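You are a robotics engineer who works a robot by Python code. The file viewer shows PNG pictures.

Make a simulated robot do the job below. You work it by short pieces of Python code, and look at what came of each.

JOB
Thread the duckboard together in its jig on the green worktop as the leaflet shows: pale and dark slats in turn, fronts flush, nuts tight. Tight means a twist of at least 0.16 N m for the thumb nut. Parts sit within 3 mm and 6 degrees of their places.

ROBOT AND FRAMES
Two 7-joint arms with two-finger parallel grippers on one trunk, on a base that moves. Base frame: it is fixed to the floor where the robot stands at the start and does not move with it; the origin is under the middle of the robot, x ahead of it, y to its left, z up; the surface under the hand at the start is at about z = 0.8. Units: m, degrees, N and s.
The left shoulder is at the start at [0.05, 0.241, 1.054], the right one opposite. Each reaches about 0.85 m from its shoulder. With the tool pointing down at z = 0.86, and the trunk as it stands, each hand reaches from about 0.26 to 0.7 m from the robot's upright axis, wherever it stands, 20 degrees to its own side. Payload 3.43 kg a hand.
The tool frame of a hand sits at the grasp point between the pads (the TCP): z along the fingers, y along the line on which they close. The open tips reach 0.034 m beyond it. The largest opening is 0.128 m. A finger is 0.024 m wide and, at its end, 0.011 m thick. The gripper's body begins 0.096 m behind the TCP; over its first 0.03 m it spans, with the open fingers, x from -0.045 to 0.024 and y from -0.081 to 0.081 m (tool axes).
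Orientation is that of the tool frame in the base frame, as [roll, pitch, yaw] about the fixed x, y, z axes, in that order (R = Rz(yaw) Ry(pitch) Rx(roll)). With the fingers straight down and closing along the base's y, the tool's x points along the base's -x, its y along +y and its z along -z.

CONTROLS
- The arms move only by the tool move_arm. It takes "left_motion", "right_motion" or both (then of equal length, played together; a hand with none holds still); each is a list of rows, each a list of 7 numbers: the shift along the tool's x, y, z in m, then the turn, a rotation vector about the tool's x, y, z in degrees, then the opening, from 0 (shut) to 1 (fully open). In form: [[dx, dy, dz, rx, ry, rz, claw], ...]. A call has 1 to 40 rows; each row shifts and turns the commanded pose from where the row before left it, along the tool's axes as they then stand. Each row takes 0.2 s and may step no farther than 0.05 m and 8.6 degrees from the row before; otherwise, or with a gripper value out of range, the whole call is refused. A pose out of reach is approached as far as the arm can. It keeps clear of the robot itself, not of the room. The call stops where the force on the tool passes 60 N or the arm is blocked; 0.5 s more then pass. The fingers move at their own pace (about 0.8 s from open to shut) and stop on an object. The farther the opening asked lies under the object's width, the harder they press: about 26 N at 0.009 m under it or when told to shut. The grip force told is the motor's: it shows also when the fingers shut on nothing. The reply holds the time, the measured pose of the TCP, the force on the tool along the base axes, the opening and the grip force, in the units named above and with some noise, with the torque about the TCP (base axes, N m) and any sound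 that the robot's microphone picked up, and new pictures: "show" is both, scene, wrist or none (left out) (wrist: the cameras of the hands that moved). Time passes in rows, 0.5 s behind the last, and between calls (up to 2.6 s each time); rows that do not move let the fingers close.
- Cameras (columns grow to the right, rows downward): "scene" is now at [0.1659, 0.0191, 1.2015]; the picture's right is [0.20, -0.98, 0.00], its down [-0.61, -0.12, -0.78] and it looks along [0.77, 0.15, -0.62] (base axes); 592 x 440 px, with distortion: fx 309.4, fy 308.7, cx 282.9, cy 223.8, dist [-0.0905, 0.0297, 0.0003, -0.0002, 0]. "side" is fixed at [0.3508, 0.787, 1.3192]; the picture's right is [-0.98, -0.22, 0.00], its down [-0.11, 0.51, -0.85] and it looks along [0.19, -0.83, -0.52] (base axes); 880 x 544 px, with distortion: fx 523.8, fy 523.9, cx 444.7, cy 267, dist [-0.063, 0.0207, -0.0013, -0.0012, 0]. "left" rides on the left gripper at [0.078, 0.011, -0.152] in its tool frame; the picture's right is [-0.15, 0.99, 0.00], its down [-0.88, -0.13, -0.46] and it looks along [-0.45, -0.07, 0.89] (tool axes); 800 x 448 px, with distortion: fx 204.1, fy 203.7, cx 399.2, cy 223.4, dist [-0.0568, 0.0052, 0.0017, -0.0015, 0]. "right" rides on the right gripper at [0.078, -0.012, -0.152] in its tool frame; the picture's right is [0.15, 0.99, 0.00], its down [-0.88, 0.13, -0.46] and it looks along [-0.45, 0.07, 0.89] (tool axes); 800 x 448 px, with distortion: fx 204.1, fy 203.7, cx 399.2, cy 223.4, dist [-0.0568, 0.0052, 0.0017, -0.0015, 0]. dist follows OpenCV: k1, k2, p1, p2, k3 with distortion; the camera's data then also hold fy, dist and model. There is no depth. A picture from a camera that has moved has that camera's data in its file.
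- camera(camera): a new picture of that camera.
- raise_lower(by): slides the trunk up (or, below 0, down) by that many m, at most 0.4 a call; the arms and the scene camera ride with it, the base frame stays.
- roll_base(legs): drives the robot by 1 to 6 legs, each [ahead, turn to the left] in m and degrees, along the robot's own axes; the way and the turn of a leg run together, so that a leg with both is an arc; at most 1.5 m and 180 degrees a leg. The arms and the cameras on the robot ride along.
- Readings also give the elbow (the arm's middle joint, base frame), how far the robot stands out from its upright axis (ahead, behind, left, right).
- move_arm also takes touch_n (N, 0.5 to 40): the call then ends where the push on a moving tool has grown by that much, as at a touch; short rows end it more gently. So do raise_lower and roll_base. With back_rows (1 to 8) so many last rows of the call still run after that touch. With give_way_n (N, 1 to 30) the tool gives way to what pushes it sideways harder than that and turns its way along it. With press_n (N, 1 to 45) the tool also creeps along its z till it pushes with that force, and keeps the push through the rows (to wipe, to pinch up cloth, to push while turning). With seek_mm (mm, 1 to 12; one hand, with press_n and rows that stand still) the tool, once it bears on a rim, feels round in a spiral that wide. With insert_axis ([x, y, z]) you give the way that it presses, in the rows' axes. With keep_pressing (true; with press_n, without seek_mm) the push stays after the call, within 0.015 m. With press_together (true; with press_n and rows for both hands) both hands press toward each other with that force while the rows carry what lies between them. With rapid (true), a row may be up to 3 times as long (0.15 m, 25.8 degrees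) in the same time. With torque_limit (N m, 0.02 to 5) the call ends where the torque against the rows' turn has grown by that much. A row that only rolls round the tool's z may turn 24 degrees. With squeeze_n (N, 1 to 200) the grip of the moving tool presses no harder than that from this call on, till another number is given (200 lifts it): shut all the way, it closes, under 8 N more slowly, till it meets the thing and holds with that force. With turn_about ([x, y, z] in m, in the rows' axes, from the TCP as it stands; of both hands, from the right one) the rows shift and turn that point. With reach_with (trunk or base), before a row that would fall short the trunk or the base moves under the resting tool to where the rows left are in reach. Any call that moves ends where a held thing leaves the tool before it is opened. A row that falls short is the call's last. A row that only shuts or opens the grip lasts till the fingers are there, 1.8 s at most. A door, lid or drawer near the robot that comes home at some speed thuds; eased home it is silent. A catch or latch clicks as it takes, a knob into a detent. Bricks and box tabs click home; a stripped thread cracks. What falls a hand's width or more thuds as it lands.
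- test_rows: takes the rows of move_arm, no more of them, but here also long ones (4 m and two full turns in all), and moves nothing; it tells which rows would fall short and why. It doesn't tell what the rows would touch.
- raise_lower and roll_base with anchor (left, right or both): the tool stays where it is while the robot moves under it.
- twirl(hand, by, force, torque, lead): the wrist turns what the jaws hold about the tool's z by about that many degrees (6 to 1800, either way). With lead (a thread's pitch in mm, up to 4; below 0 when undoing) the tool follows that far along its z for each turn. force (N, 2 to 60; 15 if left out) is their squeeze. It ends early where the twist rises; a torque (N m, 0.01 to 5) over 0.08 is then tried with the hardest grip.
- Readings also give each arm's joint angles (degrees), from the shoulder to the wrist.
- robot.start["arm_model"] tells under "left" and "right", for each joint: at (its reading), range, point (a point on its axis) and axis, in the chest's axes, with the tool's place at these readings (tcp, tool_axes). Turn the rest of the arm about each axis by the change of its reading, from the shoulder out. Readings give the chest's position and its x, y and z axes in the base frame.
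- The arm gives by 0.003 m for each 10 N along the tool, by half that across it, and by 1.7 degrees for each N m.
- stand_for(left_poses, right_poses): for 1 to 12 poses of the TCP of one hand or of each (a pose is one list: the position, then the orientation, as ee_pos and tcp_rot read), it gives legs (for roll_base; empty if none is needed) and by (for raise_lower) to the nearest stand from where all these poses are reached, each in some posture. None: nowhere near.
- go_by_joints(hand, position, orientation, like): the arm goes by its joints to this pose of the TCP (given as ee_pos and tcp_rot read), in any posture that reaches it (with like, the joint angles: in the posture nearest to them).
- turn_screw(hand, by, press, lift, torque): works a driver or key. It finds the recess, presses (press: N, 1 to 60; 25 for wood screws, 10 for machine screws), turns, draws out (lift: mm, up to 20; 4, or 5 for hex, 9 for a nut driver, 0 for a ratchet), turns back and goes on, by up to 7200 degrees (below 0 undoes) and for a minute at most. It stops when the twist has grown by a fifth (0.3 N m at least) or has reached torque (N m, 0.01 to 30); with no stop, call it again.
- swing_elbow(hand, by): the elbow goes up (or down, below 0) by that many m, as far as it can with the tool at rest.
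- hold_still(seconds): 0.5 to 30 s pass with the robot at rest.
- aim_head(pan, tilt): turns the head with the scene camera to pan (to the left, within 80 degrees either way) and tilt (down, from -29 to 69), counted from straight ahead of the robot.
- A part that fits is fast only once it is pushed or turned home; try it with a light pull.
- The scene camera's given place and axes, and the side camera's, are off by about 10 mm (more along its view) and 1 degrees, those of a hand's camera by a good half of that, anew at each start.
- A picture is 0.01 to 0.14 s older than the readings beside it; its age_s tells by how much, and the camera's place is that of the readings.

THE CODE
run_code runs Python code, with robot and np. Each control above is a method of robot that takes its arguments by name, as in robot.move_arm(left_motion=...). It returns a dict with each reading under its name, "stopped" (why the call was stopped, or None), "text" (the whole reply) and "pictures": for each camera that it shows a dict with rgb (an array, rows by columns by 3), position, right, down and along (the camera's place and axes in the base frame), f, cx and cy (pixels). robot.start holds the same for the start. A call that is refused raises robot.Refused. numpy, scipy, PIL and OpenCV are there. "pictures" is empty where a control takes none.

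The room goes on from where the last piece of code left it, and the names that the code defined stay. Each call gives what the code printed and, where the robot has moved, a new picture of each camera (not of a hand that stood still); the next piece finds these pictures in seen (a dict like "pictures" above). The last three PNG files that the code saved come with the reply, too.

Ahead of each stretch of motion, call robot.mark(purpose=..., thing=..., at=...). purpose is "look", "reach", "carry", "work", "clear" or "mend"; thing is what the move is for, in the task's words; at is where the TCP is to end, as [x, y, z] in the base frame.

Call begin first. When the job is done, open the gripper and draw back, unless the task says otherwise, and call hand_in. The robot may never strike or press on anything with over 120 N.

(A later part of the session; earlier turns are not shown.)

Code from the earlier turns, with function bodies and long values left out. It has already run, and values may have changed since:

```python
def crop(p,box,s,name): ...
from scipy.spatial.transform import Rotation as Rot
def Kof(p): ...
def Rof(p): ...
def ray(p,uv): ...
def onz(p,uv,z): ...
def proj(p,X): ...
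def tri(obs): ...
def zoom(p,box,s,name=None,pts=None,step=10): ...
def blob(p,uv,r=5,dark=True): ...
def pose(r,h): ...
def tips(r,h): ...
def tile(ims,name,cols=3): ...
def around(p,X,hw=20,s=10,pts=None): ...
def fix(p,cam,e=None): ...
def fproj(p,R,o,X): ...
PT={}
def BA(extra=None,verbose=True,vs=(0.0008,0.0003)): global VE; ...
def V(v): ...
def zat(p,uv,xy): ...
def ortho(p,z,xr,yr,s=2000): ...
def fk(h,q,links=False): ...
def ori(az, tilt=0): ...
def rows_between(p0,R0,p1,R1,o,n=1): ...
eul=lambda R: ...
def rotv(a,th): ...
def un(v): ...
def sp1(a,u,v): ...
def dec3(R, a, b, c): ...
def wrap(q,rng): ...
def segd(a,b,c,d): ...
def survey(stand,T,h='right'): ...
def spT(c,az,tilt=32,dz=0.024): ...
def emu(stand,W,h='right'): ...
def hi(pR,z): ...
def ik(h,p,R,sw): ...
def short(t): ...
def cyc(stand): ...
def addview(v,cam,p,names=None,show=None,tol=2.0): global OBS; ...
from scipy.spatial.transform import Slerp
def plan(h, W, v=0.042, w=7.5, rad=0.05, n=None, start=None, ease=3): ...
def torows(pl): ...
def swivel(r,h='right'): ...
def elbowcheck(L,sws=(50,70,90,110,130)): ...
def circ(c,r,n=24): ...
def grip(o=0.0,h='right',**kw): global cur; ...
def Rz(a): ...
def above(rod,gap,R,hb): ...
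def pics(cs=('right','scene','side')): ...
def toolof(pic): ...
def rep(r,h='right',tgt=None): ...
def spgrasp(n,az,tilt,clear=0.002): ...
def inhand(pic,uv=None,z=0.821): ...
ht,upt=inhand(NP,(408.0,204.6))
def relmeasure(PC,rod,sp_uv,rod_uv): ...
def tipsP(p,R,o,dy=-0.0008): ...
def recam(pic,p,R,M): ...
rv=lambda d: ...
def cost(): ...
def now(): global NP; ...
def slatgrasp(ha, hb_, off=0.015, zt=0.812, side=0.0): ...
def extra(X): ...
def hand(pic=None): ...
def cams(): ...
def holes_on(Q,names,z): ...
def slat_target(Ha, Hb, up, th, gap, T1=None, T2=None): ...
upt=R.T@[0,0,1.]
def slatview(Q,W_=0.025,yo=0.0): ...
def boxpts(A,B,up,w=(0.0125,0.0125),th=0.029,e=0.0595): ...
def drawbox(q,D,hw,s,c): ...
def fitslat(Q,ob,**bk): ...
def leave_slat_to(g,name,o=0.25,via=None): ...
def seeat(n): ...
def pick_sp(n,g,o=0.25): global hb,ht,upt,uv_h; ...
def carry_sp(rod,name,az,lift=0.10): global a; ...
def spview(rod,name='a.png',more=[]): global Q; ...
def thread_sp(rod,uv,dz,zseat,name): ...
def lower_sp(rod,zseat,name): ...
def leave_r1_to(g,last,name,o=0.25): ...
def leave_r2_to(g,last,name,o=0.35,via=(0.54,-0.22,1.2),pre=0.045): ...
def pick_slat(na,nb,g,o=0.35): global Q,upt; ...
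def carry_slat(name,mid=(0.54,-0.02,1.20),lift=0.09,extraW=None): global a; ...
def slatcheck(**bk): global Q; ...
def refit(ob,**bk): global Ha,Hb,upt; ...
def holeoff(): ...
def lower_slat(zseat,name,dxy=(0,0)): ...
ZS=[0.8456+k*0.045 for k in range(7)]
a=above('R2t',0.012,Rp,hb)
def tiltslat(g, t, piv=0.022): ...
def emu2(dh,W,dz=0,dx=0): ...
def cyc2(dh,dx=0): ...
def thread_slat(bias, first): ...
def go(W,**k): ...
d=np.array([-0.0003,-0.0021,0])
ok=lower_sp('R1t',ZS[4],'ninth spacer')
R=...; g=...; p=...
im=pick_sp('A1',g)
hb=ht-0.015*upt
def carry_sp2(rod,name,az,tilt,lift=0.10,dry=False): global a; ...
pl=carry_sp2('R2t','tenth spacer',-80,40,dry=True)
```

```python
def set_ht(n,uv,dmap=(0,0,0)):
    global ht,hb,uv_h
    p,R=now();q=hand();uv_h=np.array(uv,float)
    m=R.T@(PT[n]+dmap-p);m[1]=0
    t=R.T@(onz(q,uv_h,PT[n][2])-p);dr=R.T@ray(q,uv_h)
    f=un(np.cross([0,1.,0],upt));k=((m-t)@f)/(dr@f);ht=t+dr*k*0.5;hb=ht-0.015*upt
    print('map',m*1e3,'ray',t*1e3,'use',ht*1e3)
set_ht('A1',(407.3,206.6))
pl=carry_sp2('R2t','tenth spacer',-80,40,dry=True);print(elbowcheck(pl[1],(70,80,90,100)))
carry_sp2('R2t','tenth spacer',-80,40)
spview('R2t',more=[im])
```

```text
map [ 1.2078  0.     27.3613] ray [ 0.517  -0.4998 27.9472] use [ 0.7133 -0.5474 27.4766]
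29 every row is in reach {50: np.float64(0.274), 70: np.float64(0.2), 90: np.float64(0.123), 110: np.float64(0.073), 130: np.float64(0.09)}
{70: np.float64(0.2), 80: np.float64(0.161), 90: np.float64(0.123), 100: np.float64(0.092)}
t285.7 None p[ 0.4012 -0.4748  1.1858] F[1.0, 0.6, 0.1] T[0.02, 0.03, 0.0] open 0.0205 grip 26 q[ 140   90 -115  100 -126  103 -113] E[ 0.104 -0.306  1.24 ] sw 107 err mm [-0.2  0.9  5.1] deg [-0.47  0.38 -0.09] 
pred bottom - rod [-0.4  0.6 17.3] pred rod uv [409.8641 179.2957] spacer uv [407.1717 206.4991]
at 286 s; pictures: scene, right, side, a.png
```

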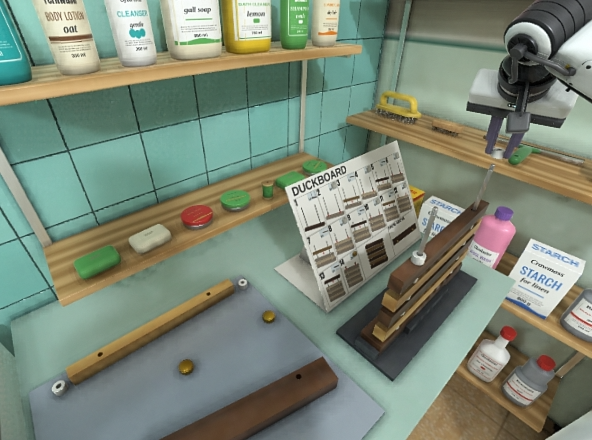

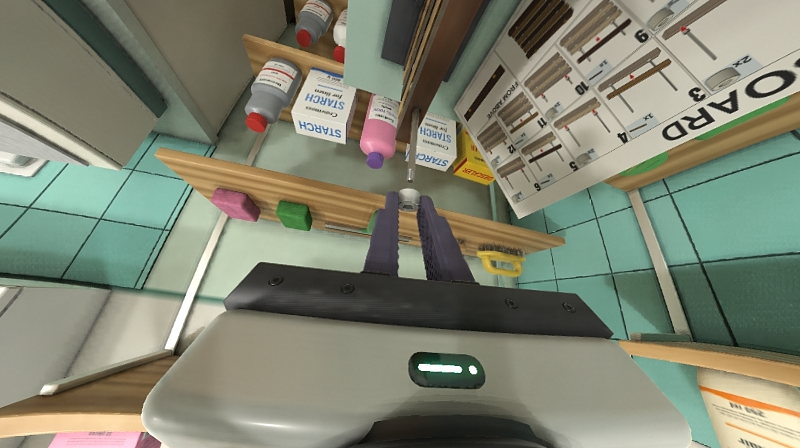

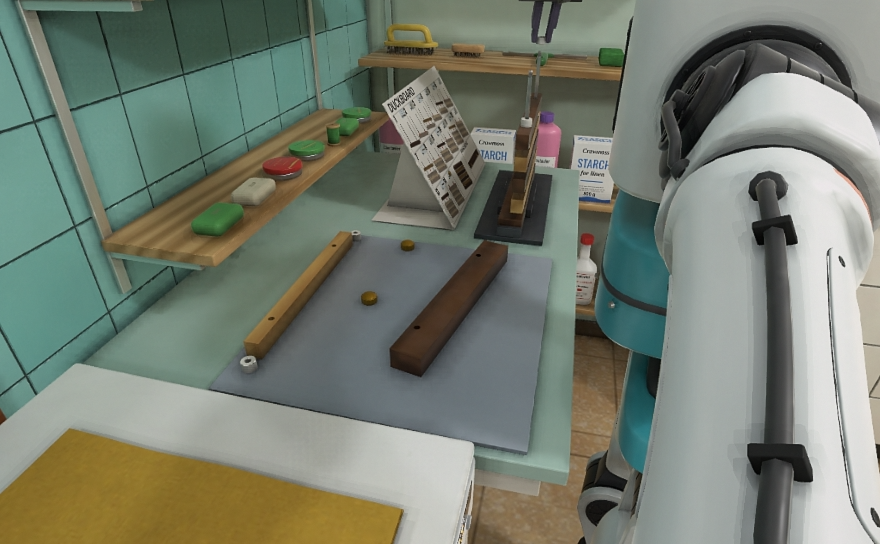

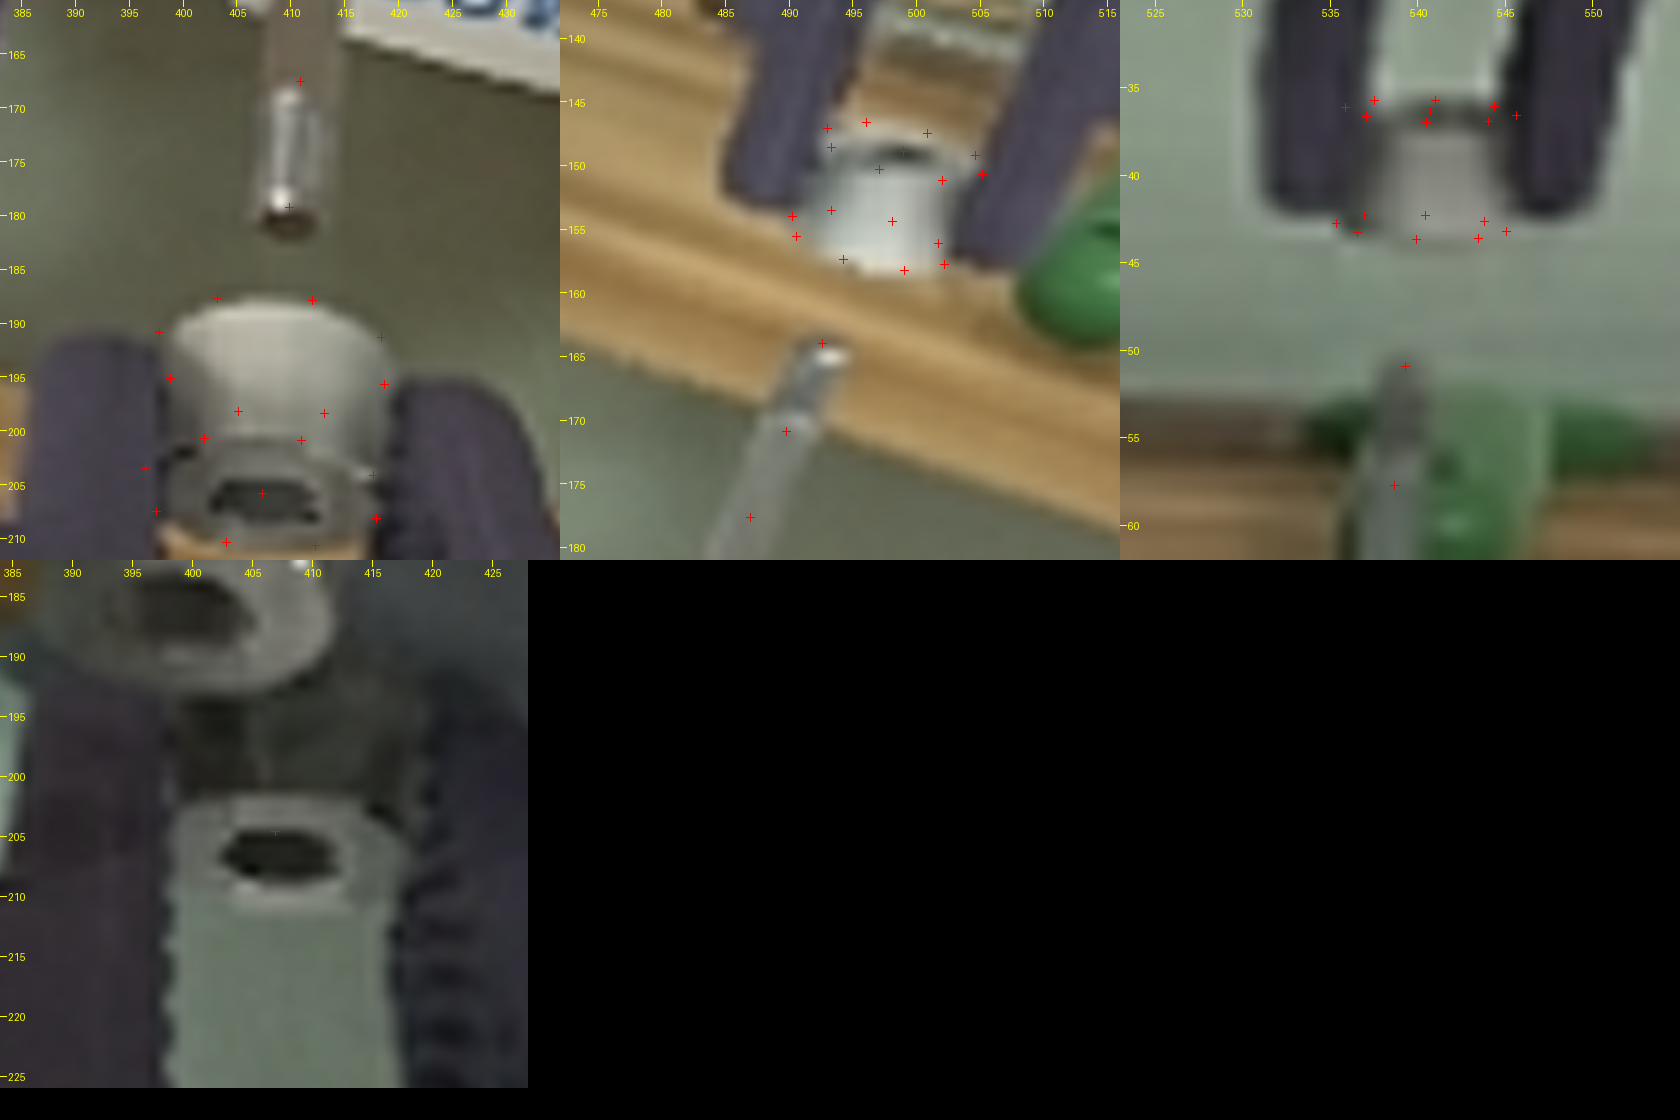

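```python
cur=robot.hold_still(seconds=0.5);rep(cur,'right',a)
spview('R2t')
```

```text
t286.2 None p[ 0.4011 -0.475   1.1857] F[-1.0, 0.5, 0.0] T[-0.03, 0.01, 0.01] open 0.0205 grip 26 q[ 140   90 -115  100 -126  103 -113] E[ 0.104 -0.306  1.24 ] sw 107 err mm [-0.3  0.7  5. ] deg [-0.47  0.38 -0.09] 
pred bottom - rod [-0.5  0.4 17.2] pred rod uv [410.0101 179.2968] spacer uv [407.0894 206.497 ]
at 286 s; pictures: scene, side, a.png
```

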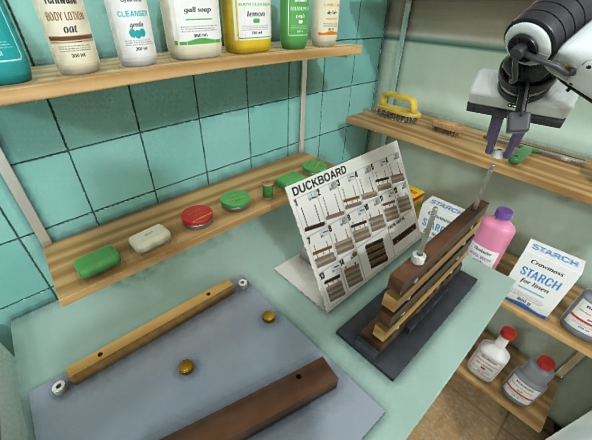

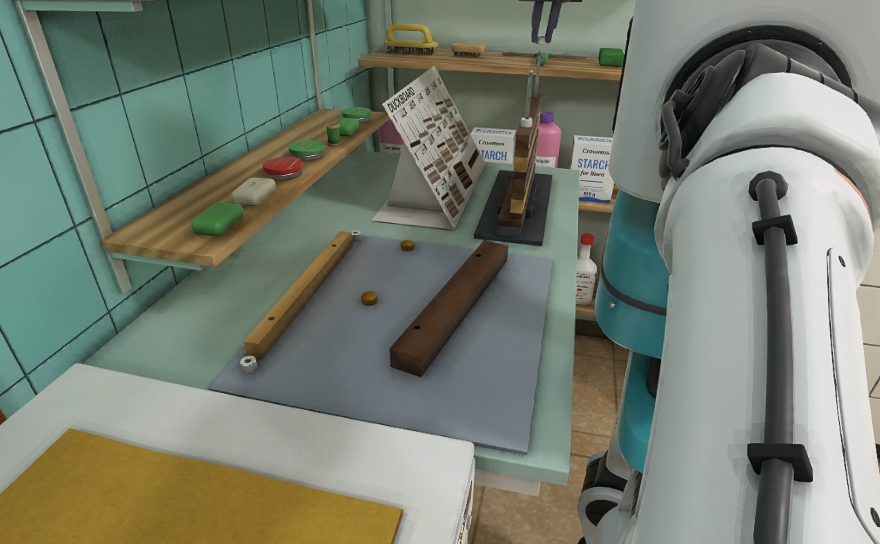

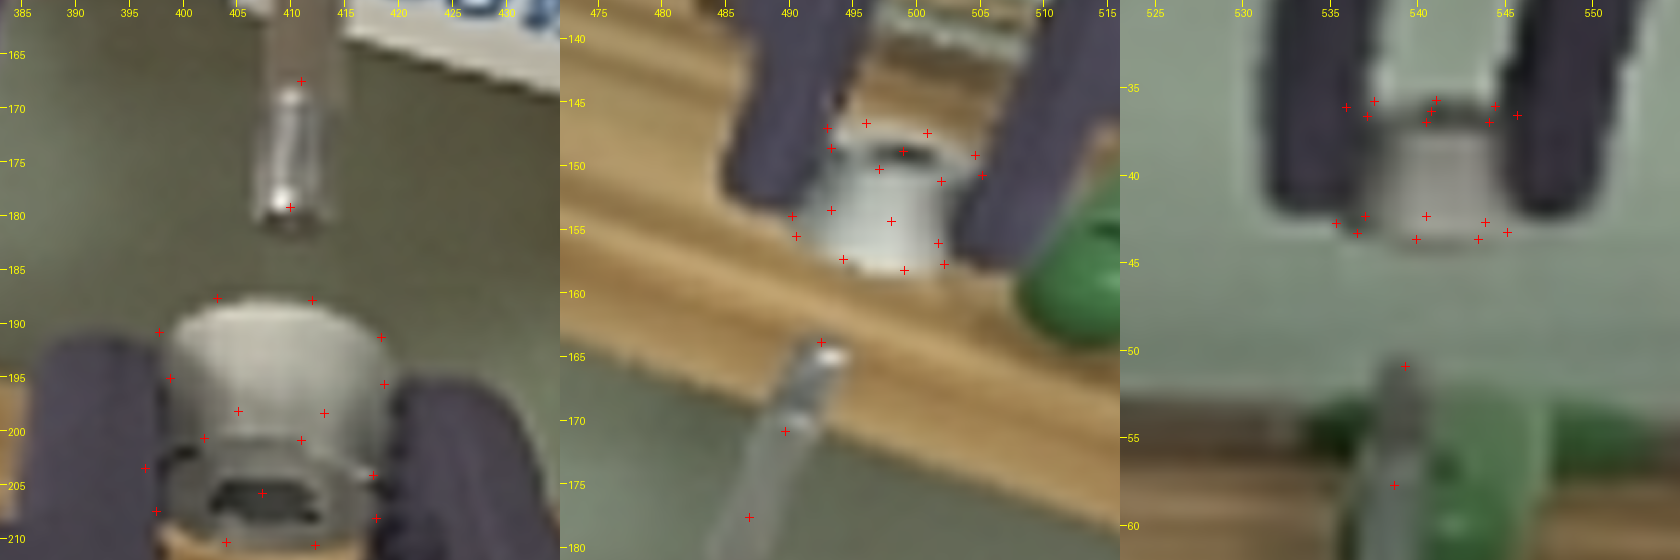

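```python
ok=thread_sp('R2t',(410.0,180.6),0.0013,ZS[4],'tenth spacer');print(ok)
```

```text
correction [ 0.8 -0.8  0. ] gap 0.015850996049576738
t288.4 None p[ 0.402  -0.4757  1.1496] F[-0.2, -0.5, 0.4] T[-0.01, -0.03, -0.03] open 0.0205 grip 26 q[ 136   92 -117  102 -128   99 -110] E[ 0.096 -0.306  1.228] sw 105 err mm [ 0.1  0.1 -0.2] deg [0.  0.  0.1] 
t290.0 None p[ 0.401  -0.4747  1.0668] F[0.7, -2.9, 0.8] T[-0.05, -0.04, 0.01] open 0.0205 grip 26 q[ 127   97 -121  105 -132   88 -103] E[ 0.076 -0.3    1.211] sw 97 err mm [0.  1.  1.2] deg [-0.02 -0.47 -0.01] 
spacer at [ 0.4038 -0.4917  1.0303]
True
at 290 s; pictures: scene, right, side
```

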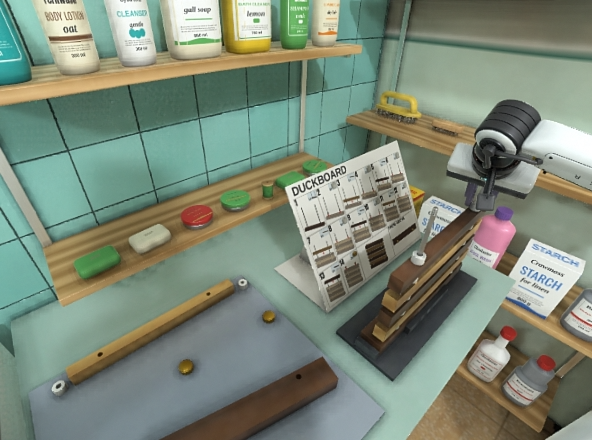

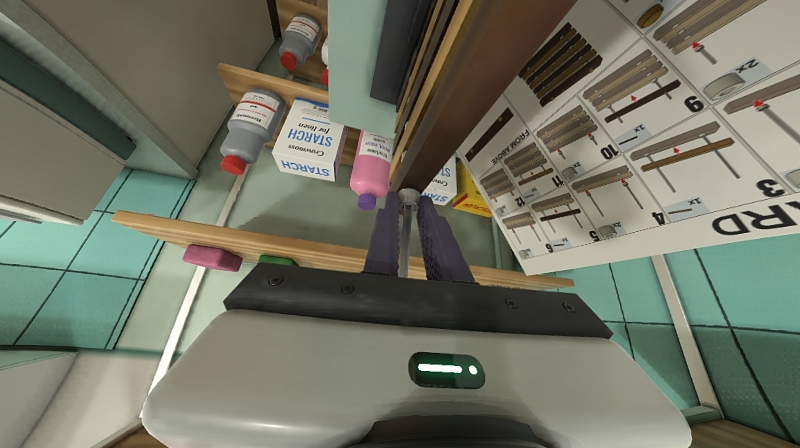

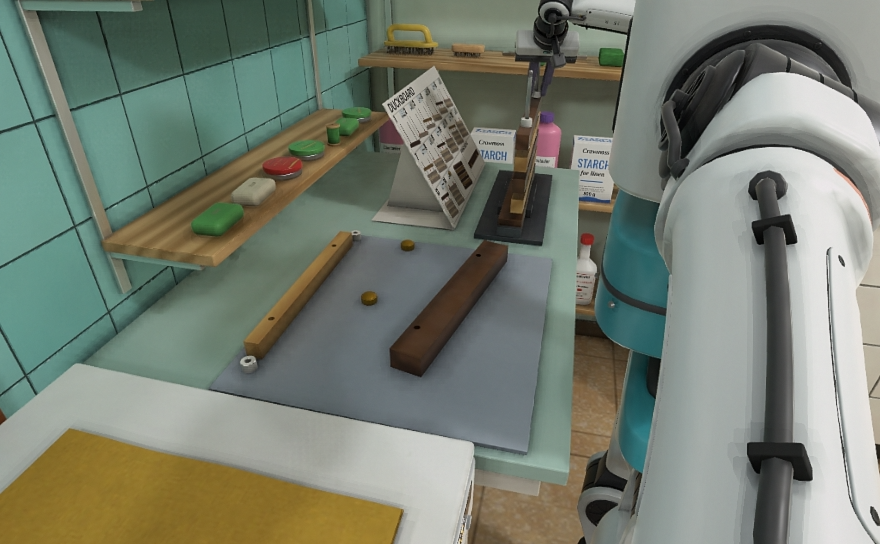

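```python
Q=cams()
g=slatgrasp('P2a','P2b',off=0.005)
print(g[0],g[1].round(2))
def body(p,R,w=0.081):
    return np.array([p+R@[x,y,z] for x in(-0.045,0.024) for y in(-w,w) for z in(-0.096,-0.126)])
B=body(*g);print(B.round(3))
edge=np.array([[0.80,y,z] for y in np.linspace(-0.3,0.24,10) for z in(0.93,0.95)])
i1=zoom(Q['scene'],(20,130,330,330),3,pts=proj(Q['scene'],np.r_[edge,B]),step=20)
i2=zoom(Q['side'],(80,90,400,300),3,pts=proj(Q['side'],np.r_[edge,B]),step=20)
tile([i1,i2],'a.png',2)
p,R=now()
i1=around(Q['scene'],p+R@[0,0,-0.07],hw=60,s=6,pts=body(p,R));i2=around(Q['side'],p+R@[0,0,-0.07],hw=45,s=8,pts=body(p,R))
tile([i1,i2],'b.png',2)
```

```text
[0.7401 0.0965 0.846 ] [[ 0.02  1.    0.  ]
 [ 1.   -0.02  0.  ]
 [ 0.    0.   -1.  ]]
[[0.658 0.053 0.942]
 [0.658 0.053 0.972]
 [0.82  0.05  0.942]
 [0.82  0.05  0.972]
 [0.66  0.122 0.942]
 [0.66  0.122 0.972]
 [0.821 0.119 0.942]
 [0.821 0.119 0.972]]
at 290 s; pictures: a.png, b.png
```

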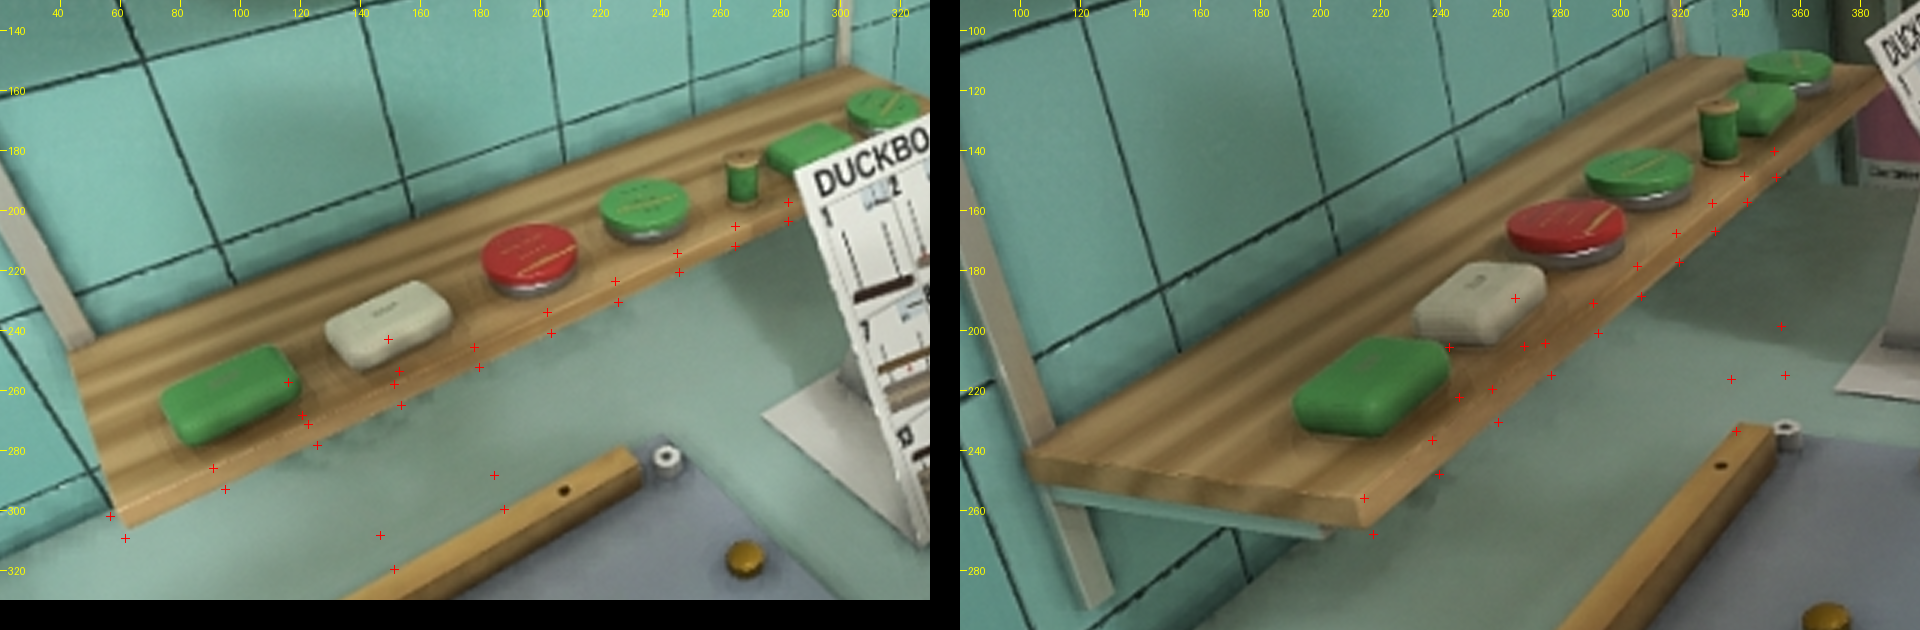

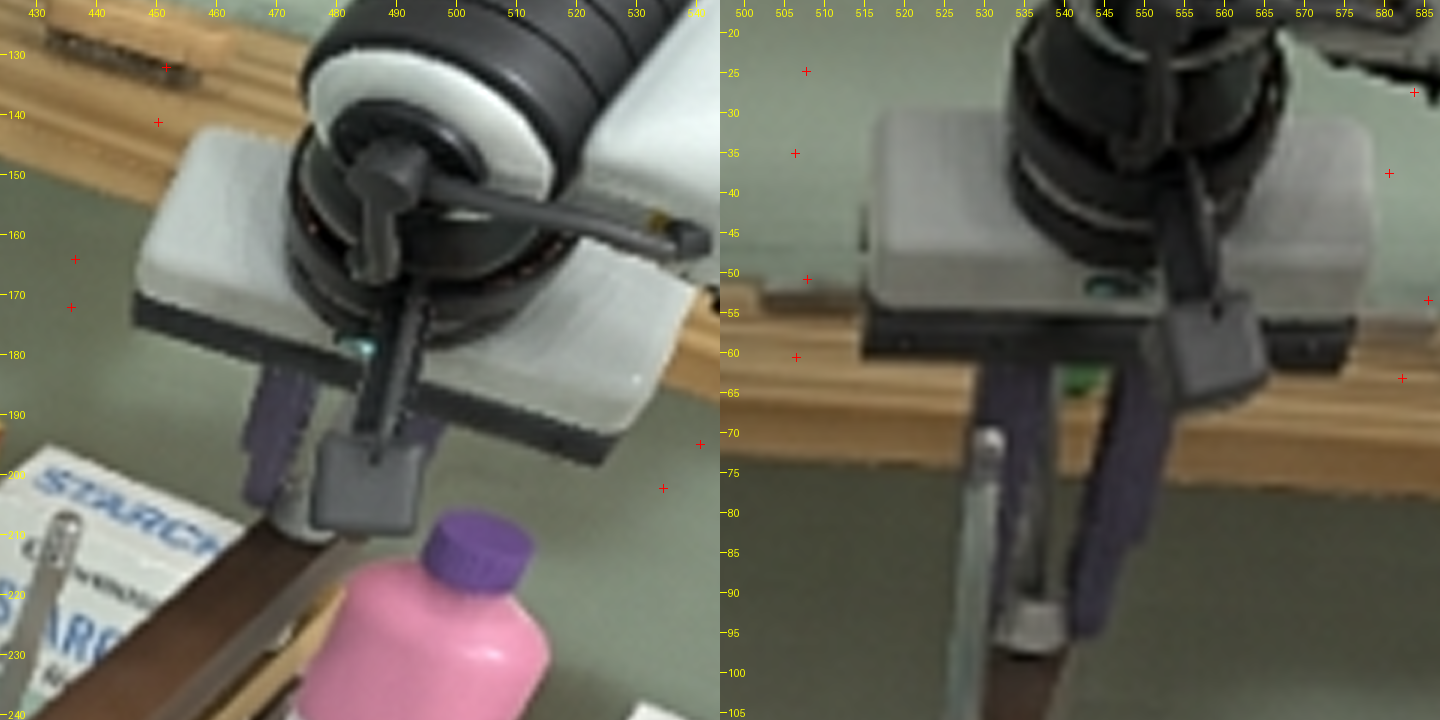

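```python
def avgcams(n=4):
    L=[cams() for i in range(n)];Q=L[0]
    for c in Q: Q[c]=dict(Q[c]);Q[c]['rgb']=np.mean([l[c]['rgb'].astype(float) for l in L],0).astype(np.uint8)
    return Q
Q=avgcams()
tile([zoom(Q['scene'],(40,280,90,320),12,step=5),zoom(Q['side'],(190,235,240,275),12,step=5),zoom(Q['scene'],(115,250,165,290),12,step=5),zoom(Q['side'],(240,195,290,235),12,step=5)],'a.png',2)
i1=around(Q['scene'],p+R@[0,0,-0.09],hw=55,s=7,pts=body(p,R,0.066));i2=around(Q['side'],p+R@[0,0,-0.09],hw=42,s=9,pts=body(p,R,0.066))
tile([i1,i2],'b.png',2)
```

```text
at 290 s; pictures: a.png, b.png
```

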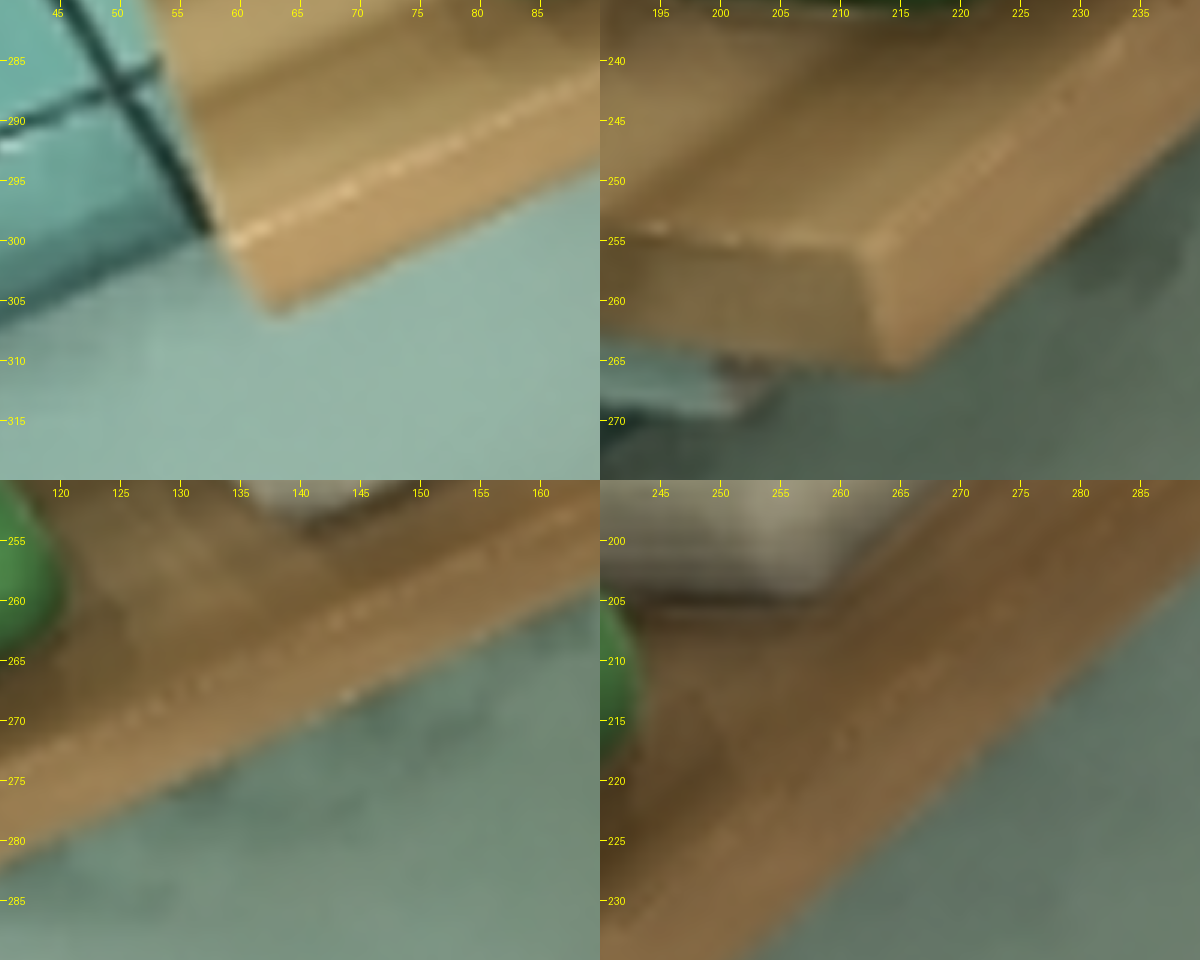

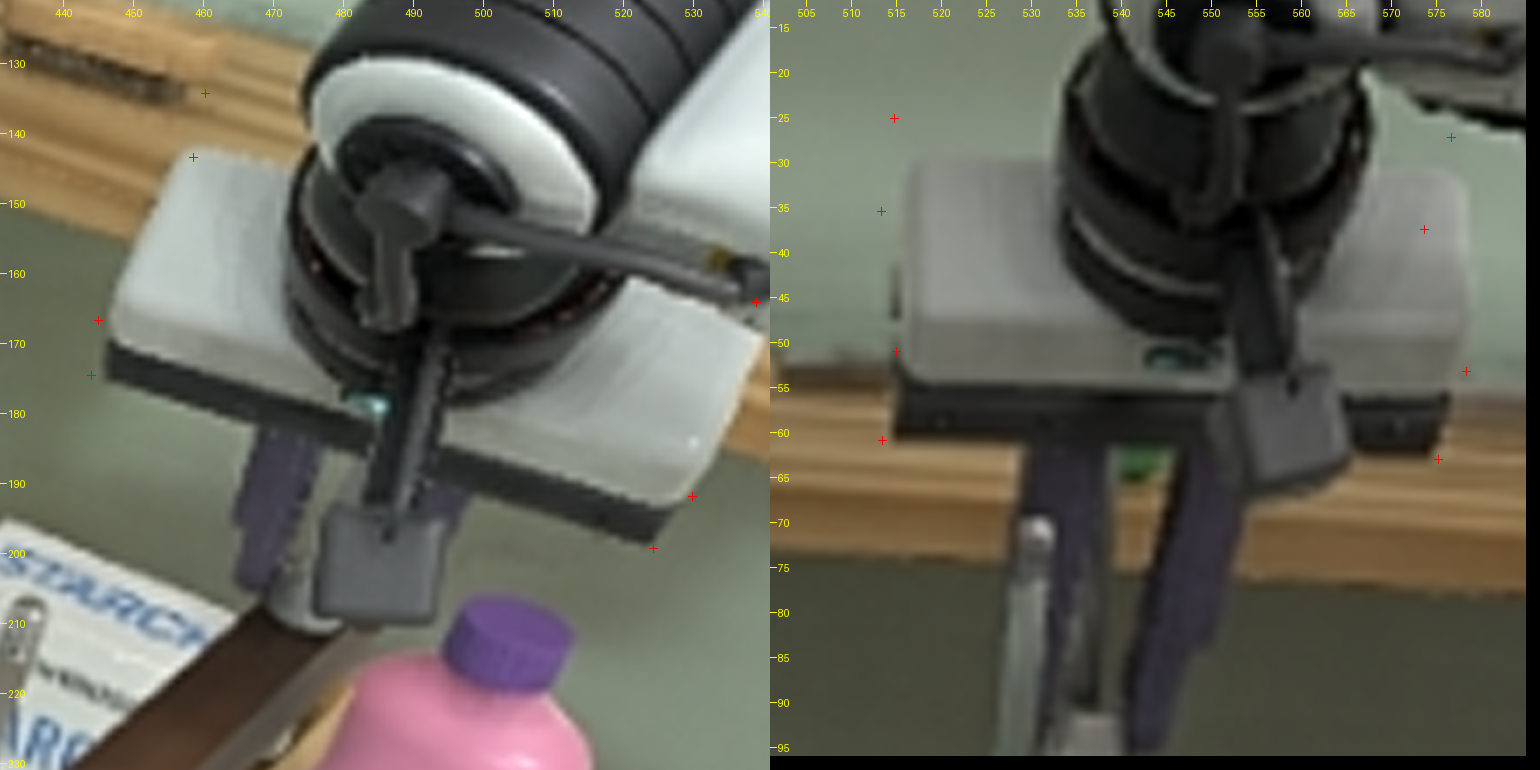

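```python
print(tri([(Q['scene'],np.array([59.2,300.2])),(Q['side'],np.array([212.0,255.6]))]))
print(tri([(Q['scene'],np.array([62.8,306.8])),(Q['side'],np.array([214.8,266.8]))]))
# lower front edge as the cut of two planes
def plane(q,u1,u2):
    n=np.cross(ray(q,np.array(u1,float)),ray(q,np.array(u2,float)));n=un(n);return n,n@q['position']
n1,d1=plane(Q['scene'],(120,279.7),(160,260.8));n2,d2=plane(Q['side'],(254,234.2),(288,204.3))
for y in(0.2,0.12,0.05,0):
    print(y,np.linalg.solve([n1[[0,2]],n2[[0,2]]],[d1-n1[1]*y,d2-n2[1]*y]))
# soaps' near sides
print(onz(Q['side'],np.array([243.,212.]),0.962),onz(Q['side'],np.array([275.,188.]),0.962),onz(Q['side'],np.array([302.,170.]),0.96))
for dz in(0,-0.03,-0.05,-0.06,-0.07,-0.08):
  for zt in(0.812,0.822):
    for roll in(0,4):
        g=slatgrasp('P2a','P2b',off=0.005,zt=zt);Rr=Rot.from_euler('y',-roll,degrees=True).as_matrix();c=g[0]-[0,0,0.024];g=(c+Rr@(g[0]-c),Rr@g[1])
        print(dz,zt,roll,emu2(0,[((0.42,-0.45,1.2),now()[1]),((0.54,-0.1,1.2),ori(-90,10)),(g[0]+[-0.02,0,0.1],g[1]),g],dz=dz)[:70],body(*g,0.0645)[[2,6]].round(3)[:,[0,2]].tolist())
```

```text
(array([0.8071, 0.2363, 0.9471]), [array([-0.2, -0.3]), array([0.3, 0.3])])
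(array([0.8066, 0.2372, 0.9292]), [array([-0.1, -0.1]), array([0.1, 0.1])])
0.2 [0.6895 1.0275]
0.12 [0.7068 1.0125]
0.05 [0.722  0.9994]
0 [0.7328 0.99  ]
[0.8227 0.1214 0.962 ] [0.8201 0.0194 0.962 ] [ 0.8149 -0.0778  0.96  ]
0 0.812 0 row 4 (row 4: the arm is stretched; short by 0.034 m and 0.0 degrees;  [[0.804, 0.942], [0.805, 0.942]]
0 0.812 4 every row is in reach [[0.795, 0.946], [0.796, 0.946]]
0 0.822 0 row 4 (row 4: the arm is stretched; short by 0.029 m and 0.0 degrees;  [[0.804, 0.952], [0.805, 0.952]]
0 0.822 4 every row is in reach [[0.795, 0.956], [0.796, 0.956]]
-0.03 0.812 0 row 4 (row 4: joint 4 at its end ; short by 0.017 m and 0.0 degrees; t [[0.804, 0.942], [0.805, 0.942]]
-0.03 0.812 4 every row is in reach [[0.795, 0.946], [0.796, 0.946]]
-0.03 0.822 0 row 4 (row 4: the arm is stretched; short by 0.012 m and 0.0 degrees;  [[0.804, 0.952], [0.805, 0.952]]
-0.03 0.822 4 every row is in reach [[0.795, 0.956], [0.796, 0.956]]
-0.05 0.812 0 row 4 (row 4: the arm is stretched; short by 0.007 m and 0.0 degrees;  [[0.804, 0.942], [0.805, 0.942]]
-0.05 0.812 4 every row is in reach [[0.795, 0.946], [0.796, 0.946]]
-0.05 0.822 0 row 4 (row 4: the arm would meet the robot's body; short by 0.003 m an [[0.804, 0.952], [0.805, 0.952]]
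-0.05 0.822 4 every row is in reach [[0.795, 0.956], [0.796, 0.956]]
-0.06 0.812 0 row 4 (row 4: the arm would meet the robot's body; short by 0.003 m an [[0.804, 0.942], [0.805, 0.942]]
-0.06 0.812 4 every row is in reach [[0.795, 0.946], [0.796, 0.946]]
-0.06 0.822 0 every row is in reach [[0.804, 0.952], [0.805, 0.952]]
-0.06 0.822 4 every row is in reach [[0.795, 0.956], [0.796, 0.956]]
-0.07 0.812 0 every row is in reach [[0.804, 0.942], [0.805, 0.942]]
-0.07 0.812 4 every row is in reach [[0.795, 0.946], [0.796, 0.946]]
-0.07 0.822 0 every row is in reach [[0.804, 0.952], [0.805, 0.952]]
-0.07 0.822 4 every row is in reach [[0.795, 0.956], [0.796, 0.956]]
-0.08 0.812 0 every row is in reach [[0.804, 0.942], [0.805, 0.942]]
-0.08 0.812 4 every row is in reach [[0.795, 0.946], [0.796, 0.946]]
-0.08 0.822 0 every row is in reach [[0.804, 0.952], [0.805, 0.952]]
-0.08 0.822 4 every row is in reach [[0.795, 0.956], [0.796, 0.956]]
at 290 s; pictures: scene, side
```

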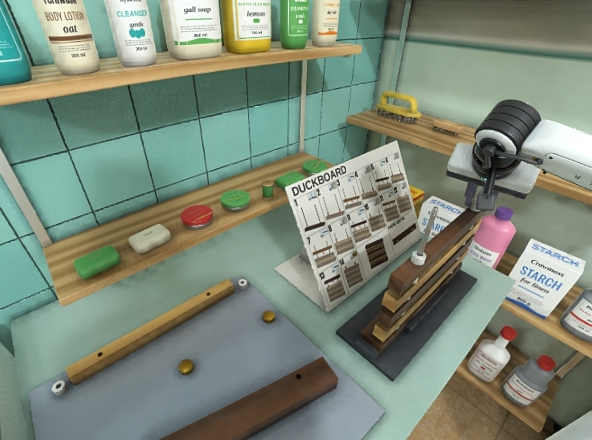

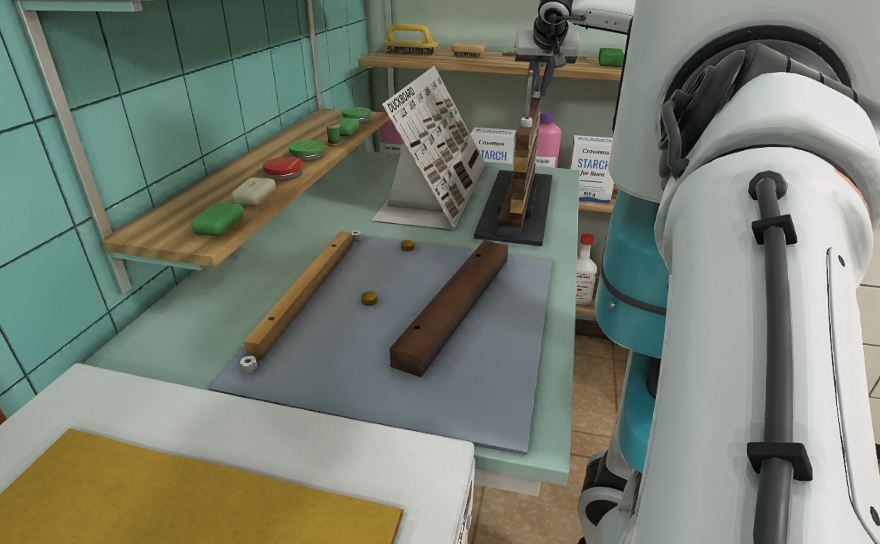

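```python
g0=slatgrasp('P2a','P2b',off=0.004,zt=0.815);Rr=Rot.from_euler('y',-4.3,degrees=True).as_matrix();c=np.r_[g0[0][:2],0.826];g=(c+Rr@(g0[0]-c),Rr@g0[1])
print(g[0],body(*g,0.0645)[[2,6]].round(3))
p,R=now();sl=Slerp([0,1],Rot.from_matrix([R,g[1]]))
W=[(p+[-0.003,0.02,0.035],R,0.27,0.02),((p[0],p[1]+0.025,1.2),sl(0.1).as_matrix(),0.3,0.04),((0.54,-0.22,1.2),sl(0.55).as_matrix(),0.35,0.1),(g[0]+[-0.045,-0.015,0.10],g[1],0.35,0.06),(g[0]+[-0.003,0,0.042],g[1],0.35)]
pl=plan('right',W+[(g[0],g[1],0.35)],ease=4);print(len(pl[1]),robot.test_rows(right_motion=torows(pl))['text'][:300],elbowcheck(pl[1],(70,80,90,100)))
for p_,R_,o_ in pl[1]: print(p_.round(3),(p_-R_[:,2]*0.236).round(3),body(p_,R_,0.0645)[:,0].max().round(3))
```

```text
[0.7384 0.0975 0.8489] [[0.795 0.052 0.949]
 [0.796 0.121 0.95 ]]
25 every row is in reach {70: np.float64(0.194), 80: np.float64(0.165), 90: np.float64(0.137), 100: np.float64(0.112)}
[ 0.4   -0.47   1.076] [ 0.372 -0.32   1.256] 0.458
[ 0.399 -0.46   1.094] [ 0.371 -0.31   1.275] 0.457
[ 0.399 -0.454  1.125] [ 0.371 -0.307  1.308] 0.457
[ 0.4   -0.451  1.166] [ 0.374 -0.31   1.354] 0.458
[ 0.413 -0.431  1.198] [ 0.387 -0.298  1.391] 0.471
[ 0.434 -0.395  1.2  ] [ 0.41  -0.273  1.4  ] 0.493
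[ 0.456 -0.359  1.2  ] [ 0.433 -0.247  1.406] 0.515
[ 0.477 -0.324  1.2  ] [ 0.456 -0.221  1.411] 0.536
[ 0.499 -0.288  1.199] [ 0.478 -0.196  1.416] 0.558
[ 0.52  -0.252  1.194] [ 0.5   -0.171  1.415] 0.579
[ 0.54  -0.217  1.183] [ 0.52  -0.146  1.407] 0.598
[ 0.558 -0.184  1.166] [ 0.539 -0.12   1.392] 0.617
[ 0.574 -0.152  1.144] [ 0.556 -0.096  1.372] 0.633
[ 0.59  -0.122  1.119] [ 0.571 -0.073  1.349] 0.648
[ 0.605 -0.092  1.094] [ 0.587 -0.05   1.326] 0.663
[ 0.62  -0.062  1.069] [ 0.602 -0.027  1.302] 0.678
[ 0.635 -0.032  1.044] [ 0.617 -0.005  1.278] 0.693
[ 0.65  -0.003  1.02 ] [0.633 0.018 1.254] 0.708
[0.665 0.027 0.995] [0.648 0.041 1.23 ] 0.723
[0.681 0.057 0.969] [0.663 0.063 1.205] 0.738
[0.7   0.081 0.941] [0.682 0.081 1.176] 0.757
[0.722 0.093 0.908] [0.705 0.093 1.143] 0.78
[0.735 0.097 0.88 ] [0.718 0.097 1.115] 0.793
[0.738 0.098 0.859] [0.72  0.098 1.095] 0.795
[0.738 0.098 0.849] [0.721 0.098 1.084] 0.796
at 290 s; pictures: scene, side
```

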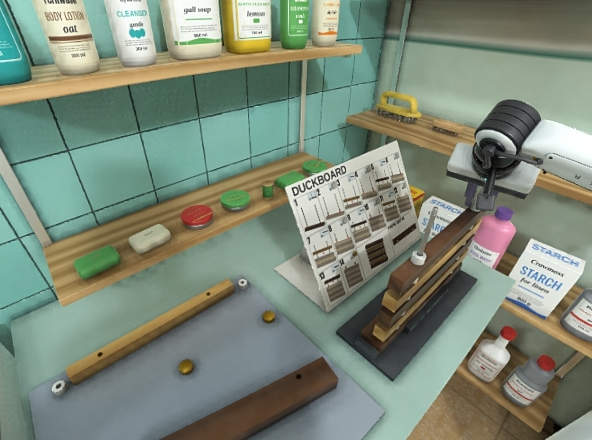

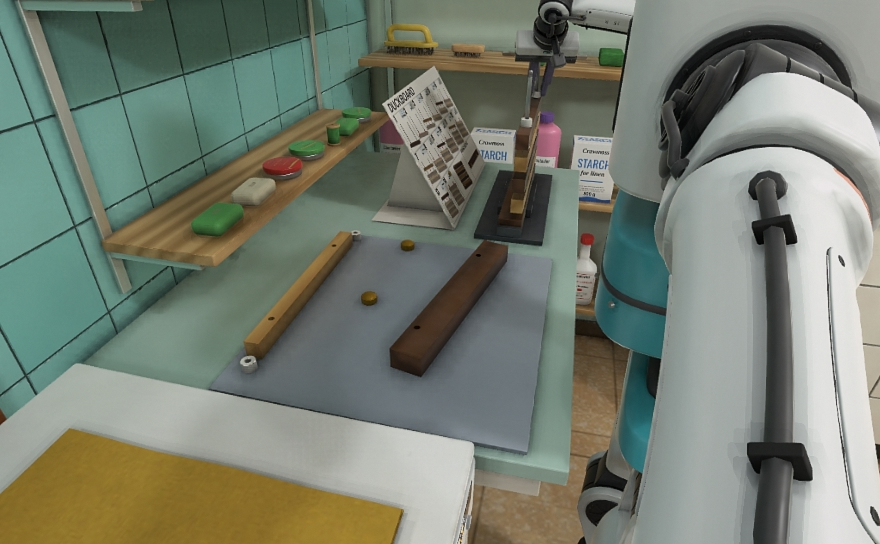

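```python
robot.mark(purpose='clear',thing='tenth spacer',at=[p[0],p[1]+0.025,1.2])
grip(0.27)
robot.mark(purpose='reach',thing='third pale slat',at=list(g[0]))
go(W,ease=4,hold=1)
Q=cams();p,R=now()
for n in('P2a','P2b'):
    q=Q['right'];uv=proj(q,PT[n]);print(n,uv)
    if 12<uv[1]<272:
        b=blob(q,uv,int(np.ceil(q['f']*0.005/((PT[n]-q['position'])@Rof(q)[:,2])+2)));print(((onz(q,b,PT[n][2])-PT[n])*1e3).round(1))
edge=np.array([[0.807,y,0.947] for y in np.linspace(-0.05,0.236,8)])
tile([around(Q['side'],p+[0.02,0,0.04],hw=80,s=4,pts=np.r_[edge,body(p,R,0.0645)]),around(Q['scene'],p+[0.02,0,0.04],hw=80,s=4,pts=np.r_[edge,body(p,R,0.0645)])],'a.png',2)
```

```text
t290.8 None p[ 0.4009 -0.4743  1.0671] F[-0.1, -0.8, 0.6] T[-0.01, 0.01, 0.01] open 0.0352 grip 0 q[ 127   96 -121  105 -131   88 -103] E[ 0.078 -0.303  1.212] sw 97 
t296.1 None p[0.7363 0.0976 0.8913] F[-0.2, 0.4, 0.4] T[-0.01, 0.01, -0.01] open 0.0443 grip 0 q[  84   -3 -104   34  -84   73  -62] E[ 0.45  -0.018  1.189] sw 80 err mm [0.9 0.1 0.4] deg [0.04 0.2  0.18] 
P2a [428.8785  61.4123]
[-0.6 -0.1  0. ]
P2b [393.4557 277.4984]
at 296 s; pictures: scene, right, side, a.png
```

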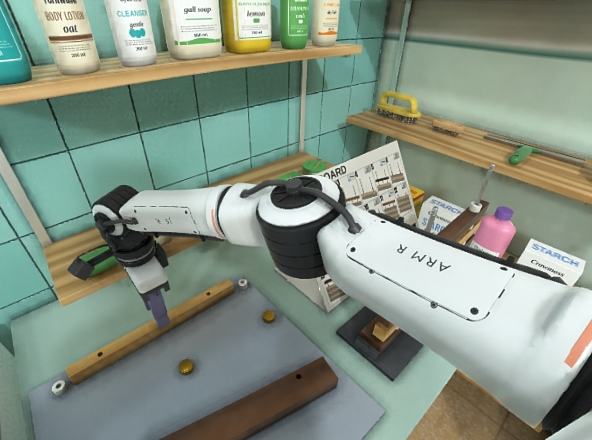

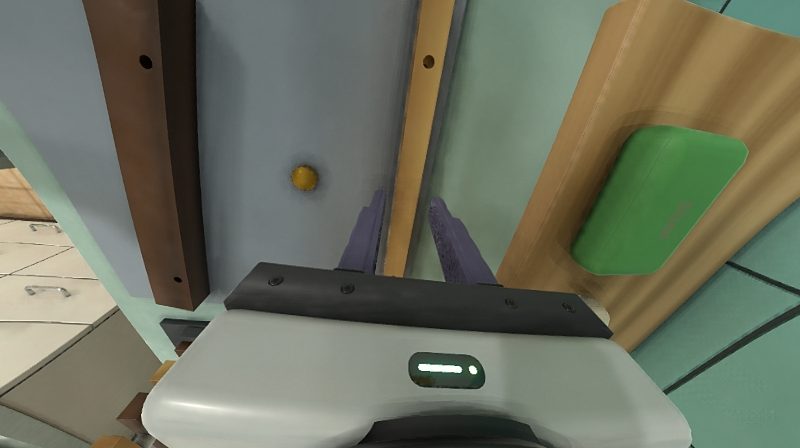

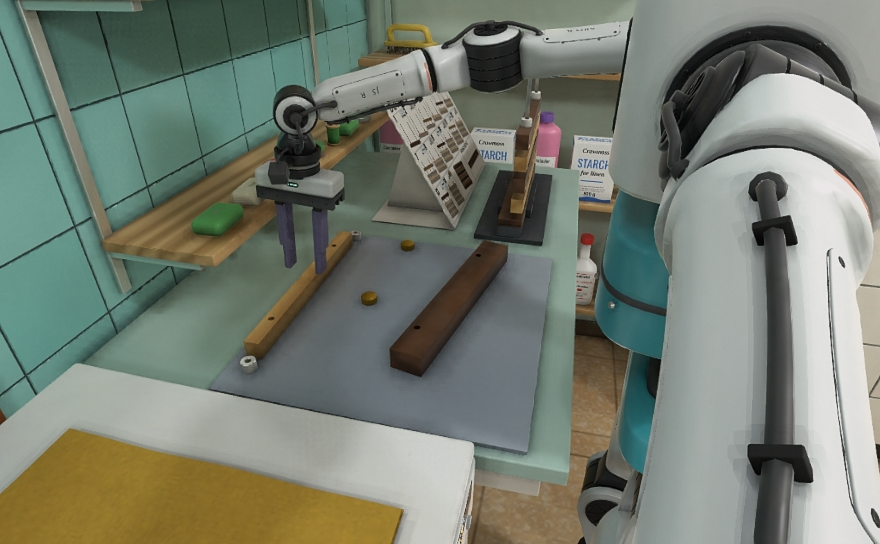

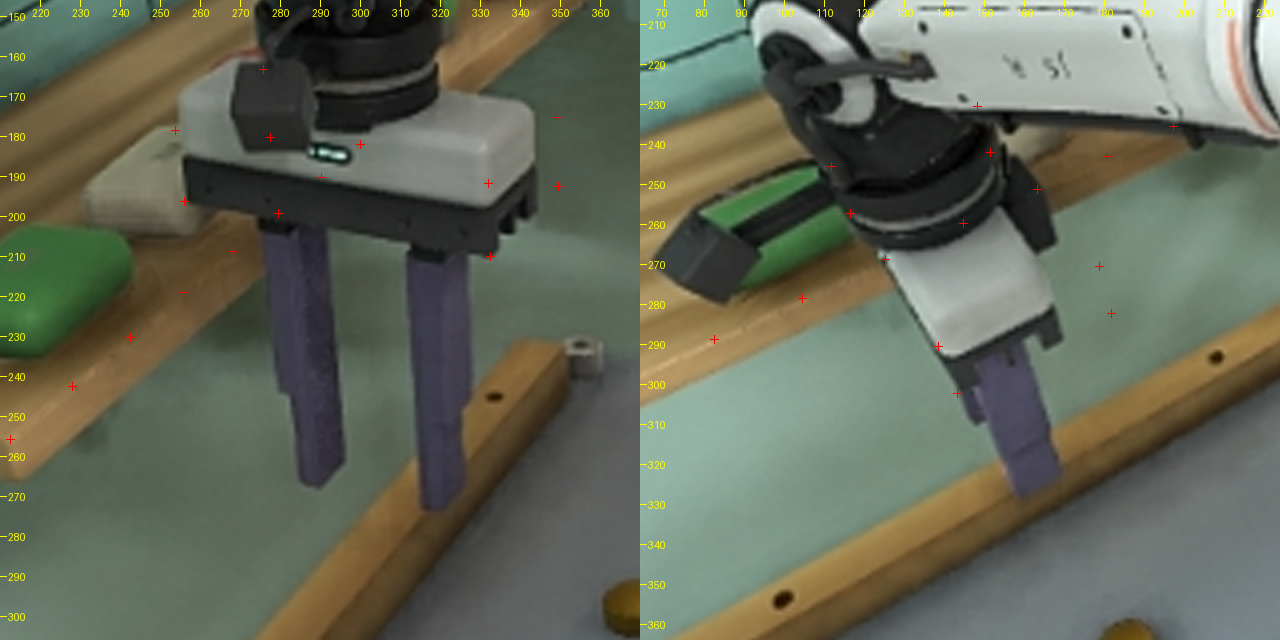

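```python
go([(g[0]+[-0.0006,0,0],g[1],0.35)],v=0.008,ease=2,kw=dict(touch_n=8))
assert not cur['stopped']
grip(0.0)
Q=cams();holes_on(Q,['P2a','P2b'],PT['P2a'][2])
p,R=now();print(R.T@[0,0,1.])
```

```text
t298.2 None p[0.7363 0.0979 0.8479] F[-0.4, 0.8, -1.6] T[-0.01, 0.04, 0.0] open 0.0443 grip 0 q[  78   -7 -104   25  -85   70  -66] E[0.444 0.004 1.162] sw 83 err mm [-1.5  0.4 -1. ] deg [-0.07  0.    0.18] 
t299.2 None p[0.7363 0.098  0.8479] F[0.9, 0.0, -0.4] T[-0.02, 0.0, 0.05] open 0.0245 grip 26 q[  78   -7 -104   25  -85   70  -66] E[0.442 0.008 1.164] sw 80 
P2a right [436.6  44.1] moved mm [-3.4  0.9  0. ] tool [124.5  -0.5  11.5]
P2a scene [ 99.8 354.3] moved mm [-1.4  0.1  0. ] tool [123.8   1.5  11.7]
P2a side [271.8 318. ] moved mm [-1.1 -0.7  0. ] tool [122.9   1.8  11.7]
P2b scene [208.4 293.7] moved mm [-1.6 -0.2  0.1] tool [-116.7    1.5   11.3]
P2b side [334.3 244.7] moved mm [-0.9 -1.8  0.1] tool [-118.3    2.2   11.3]
[ 0.0017  0.0767 -0.9971]
at 299 s; pictures: scene, right, side
```

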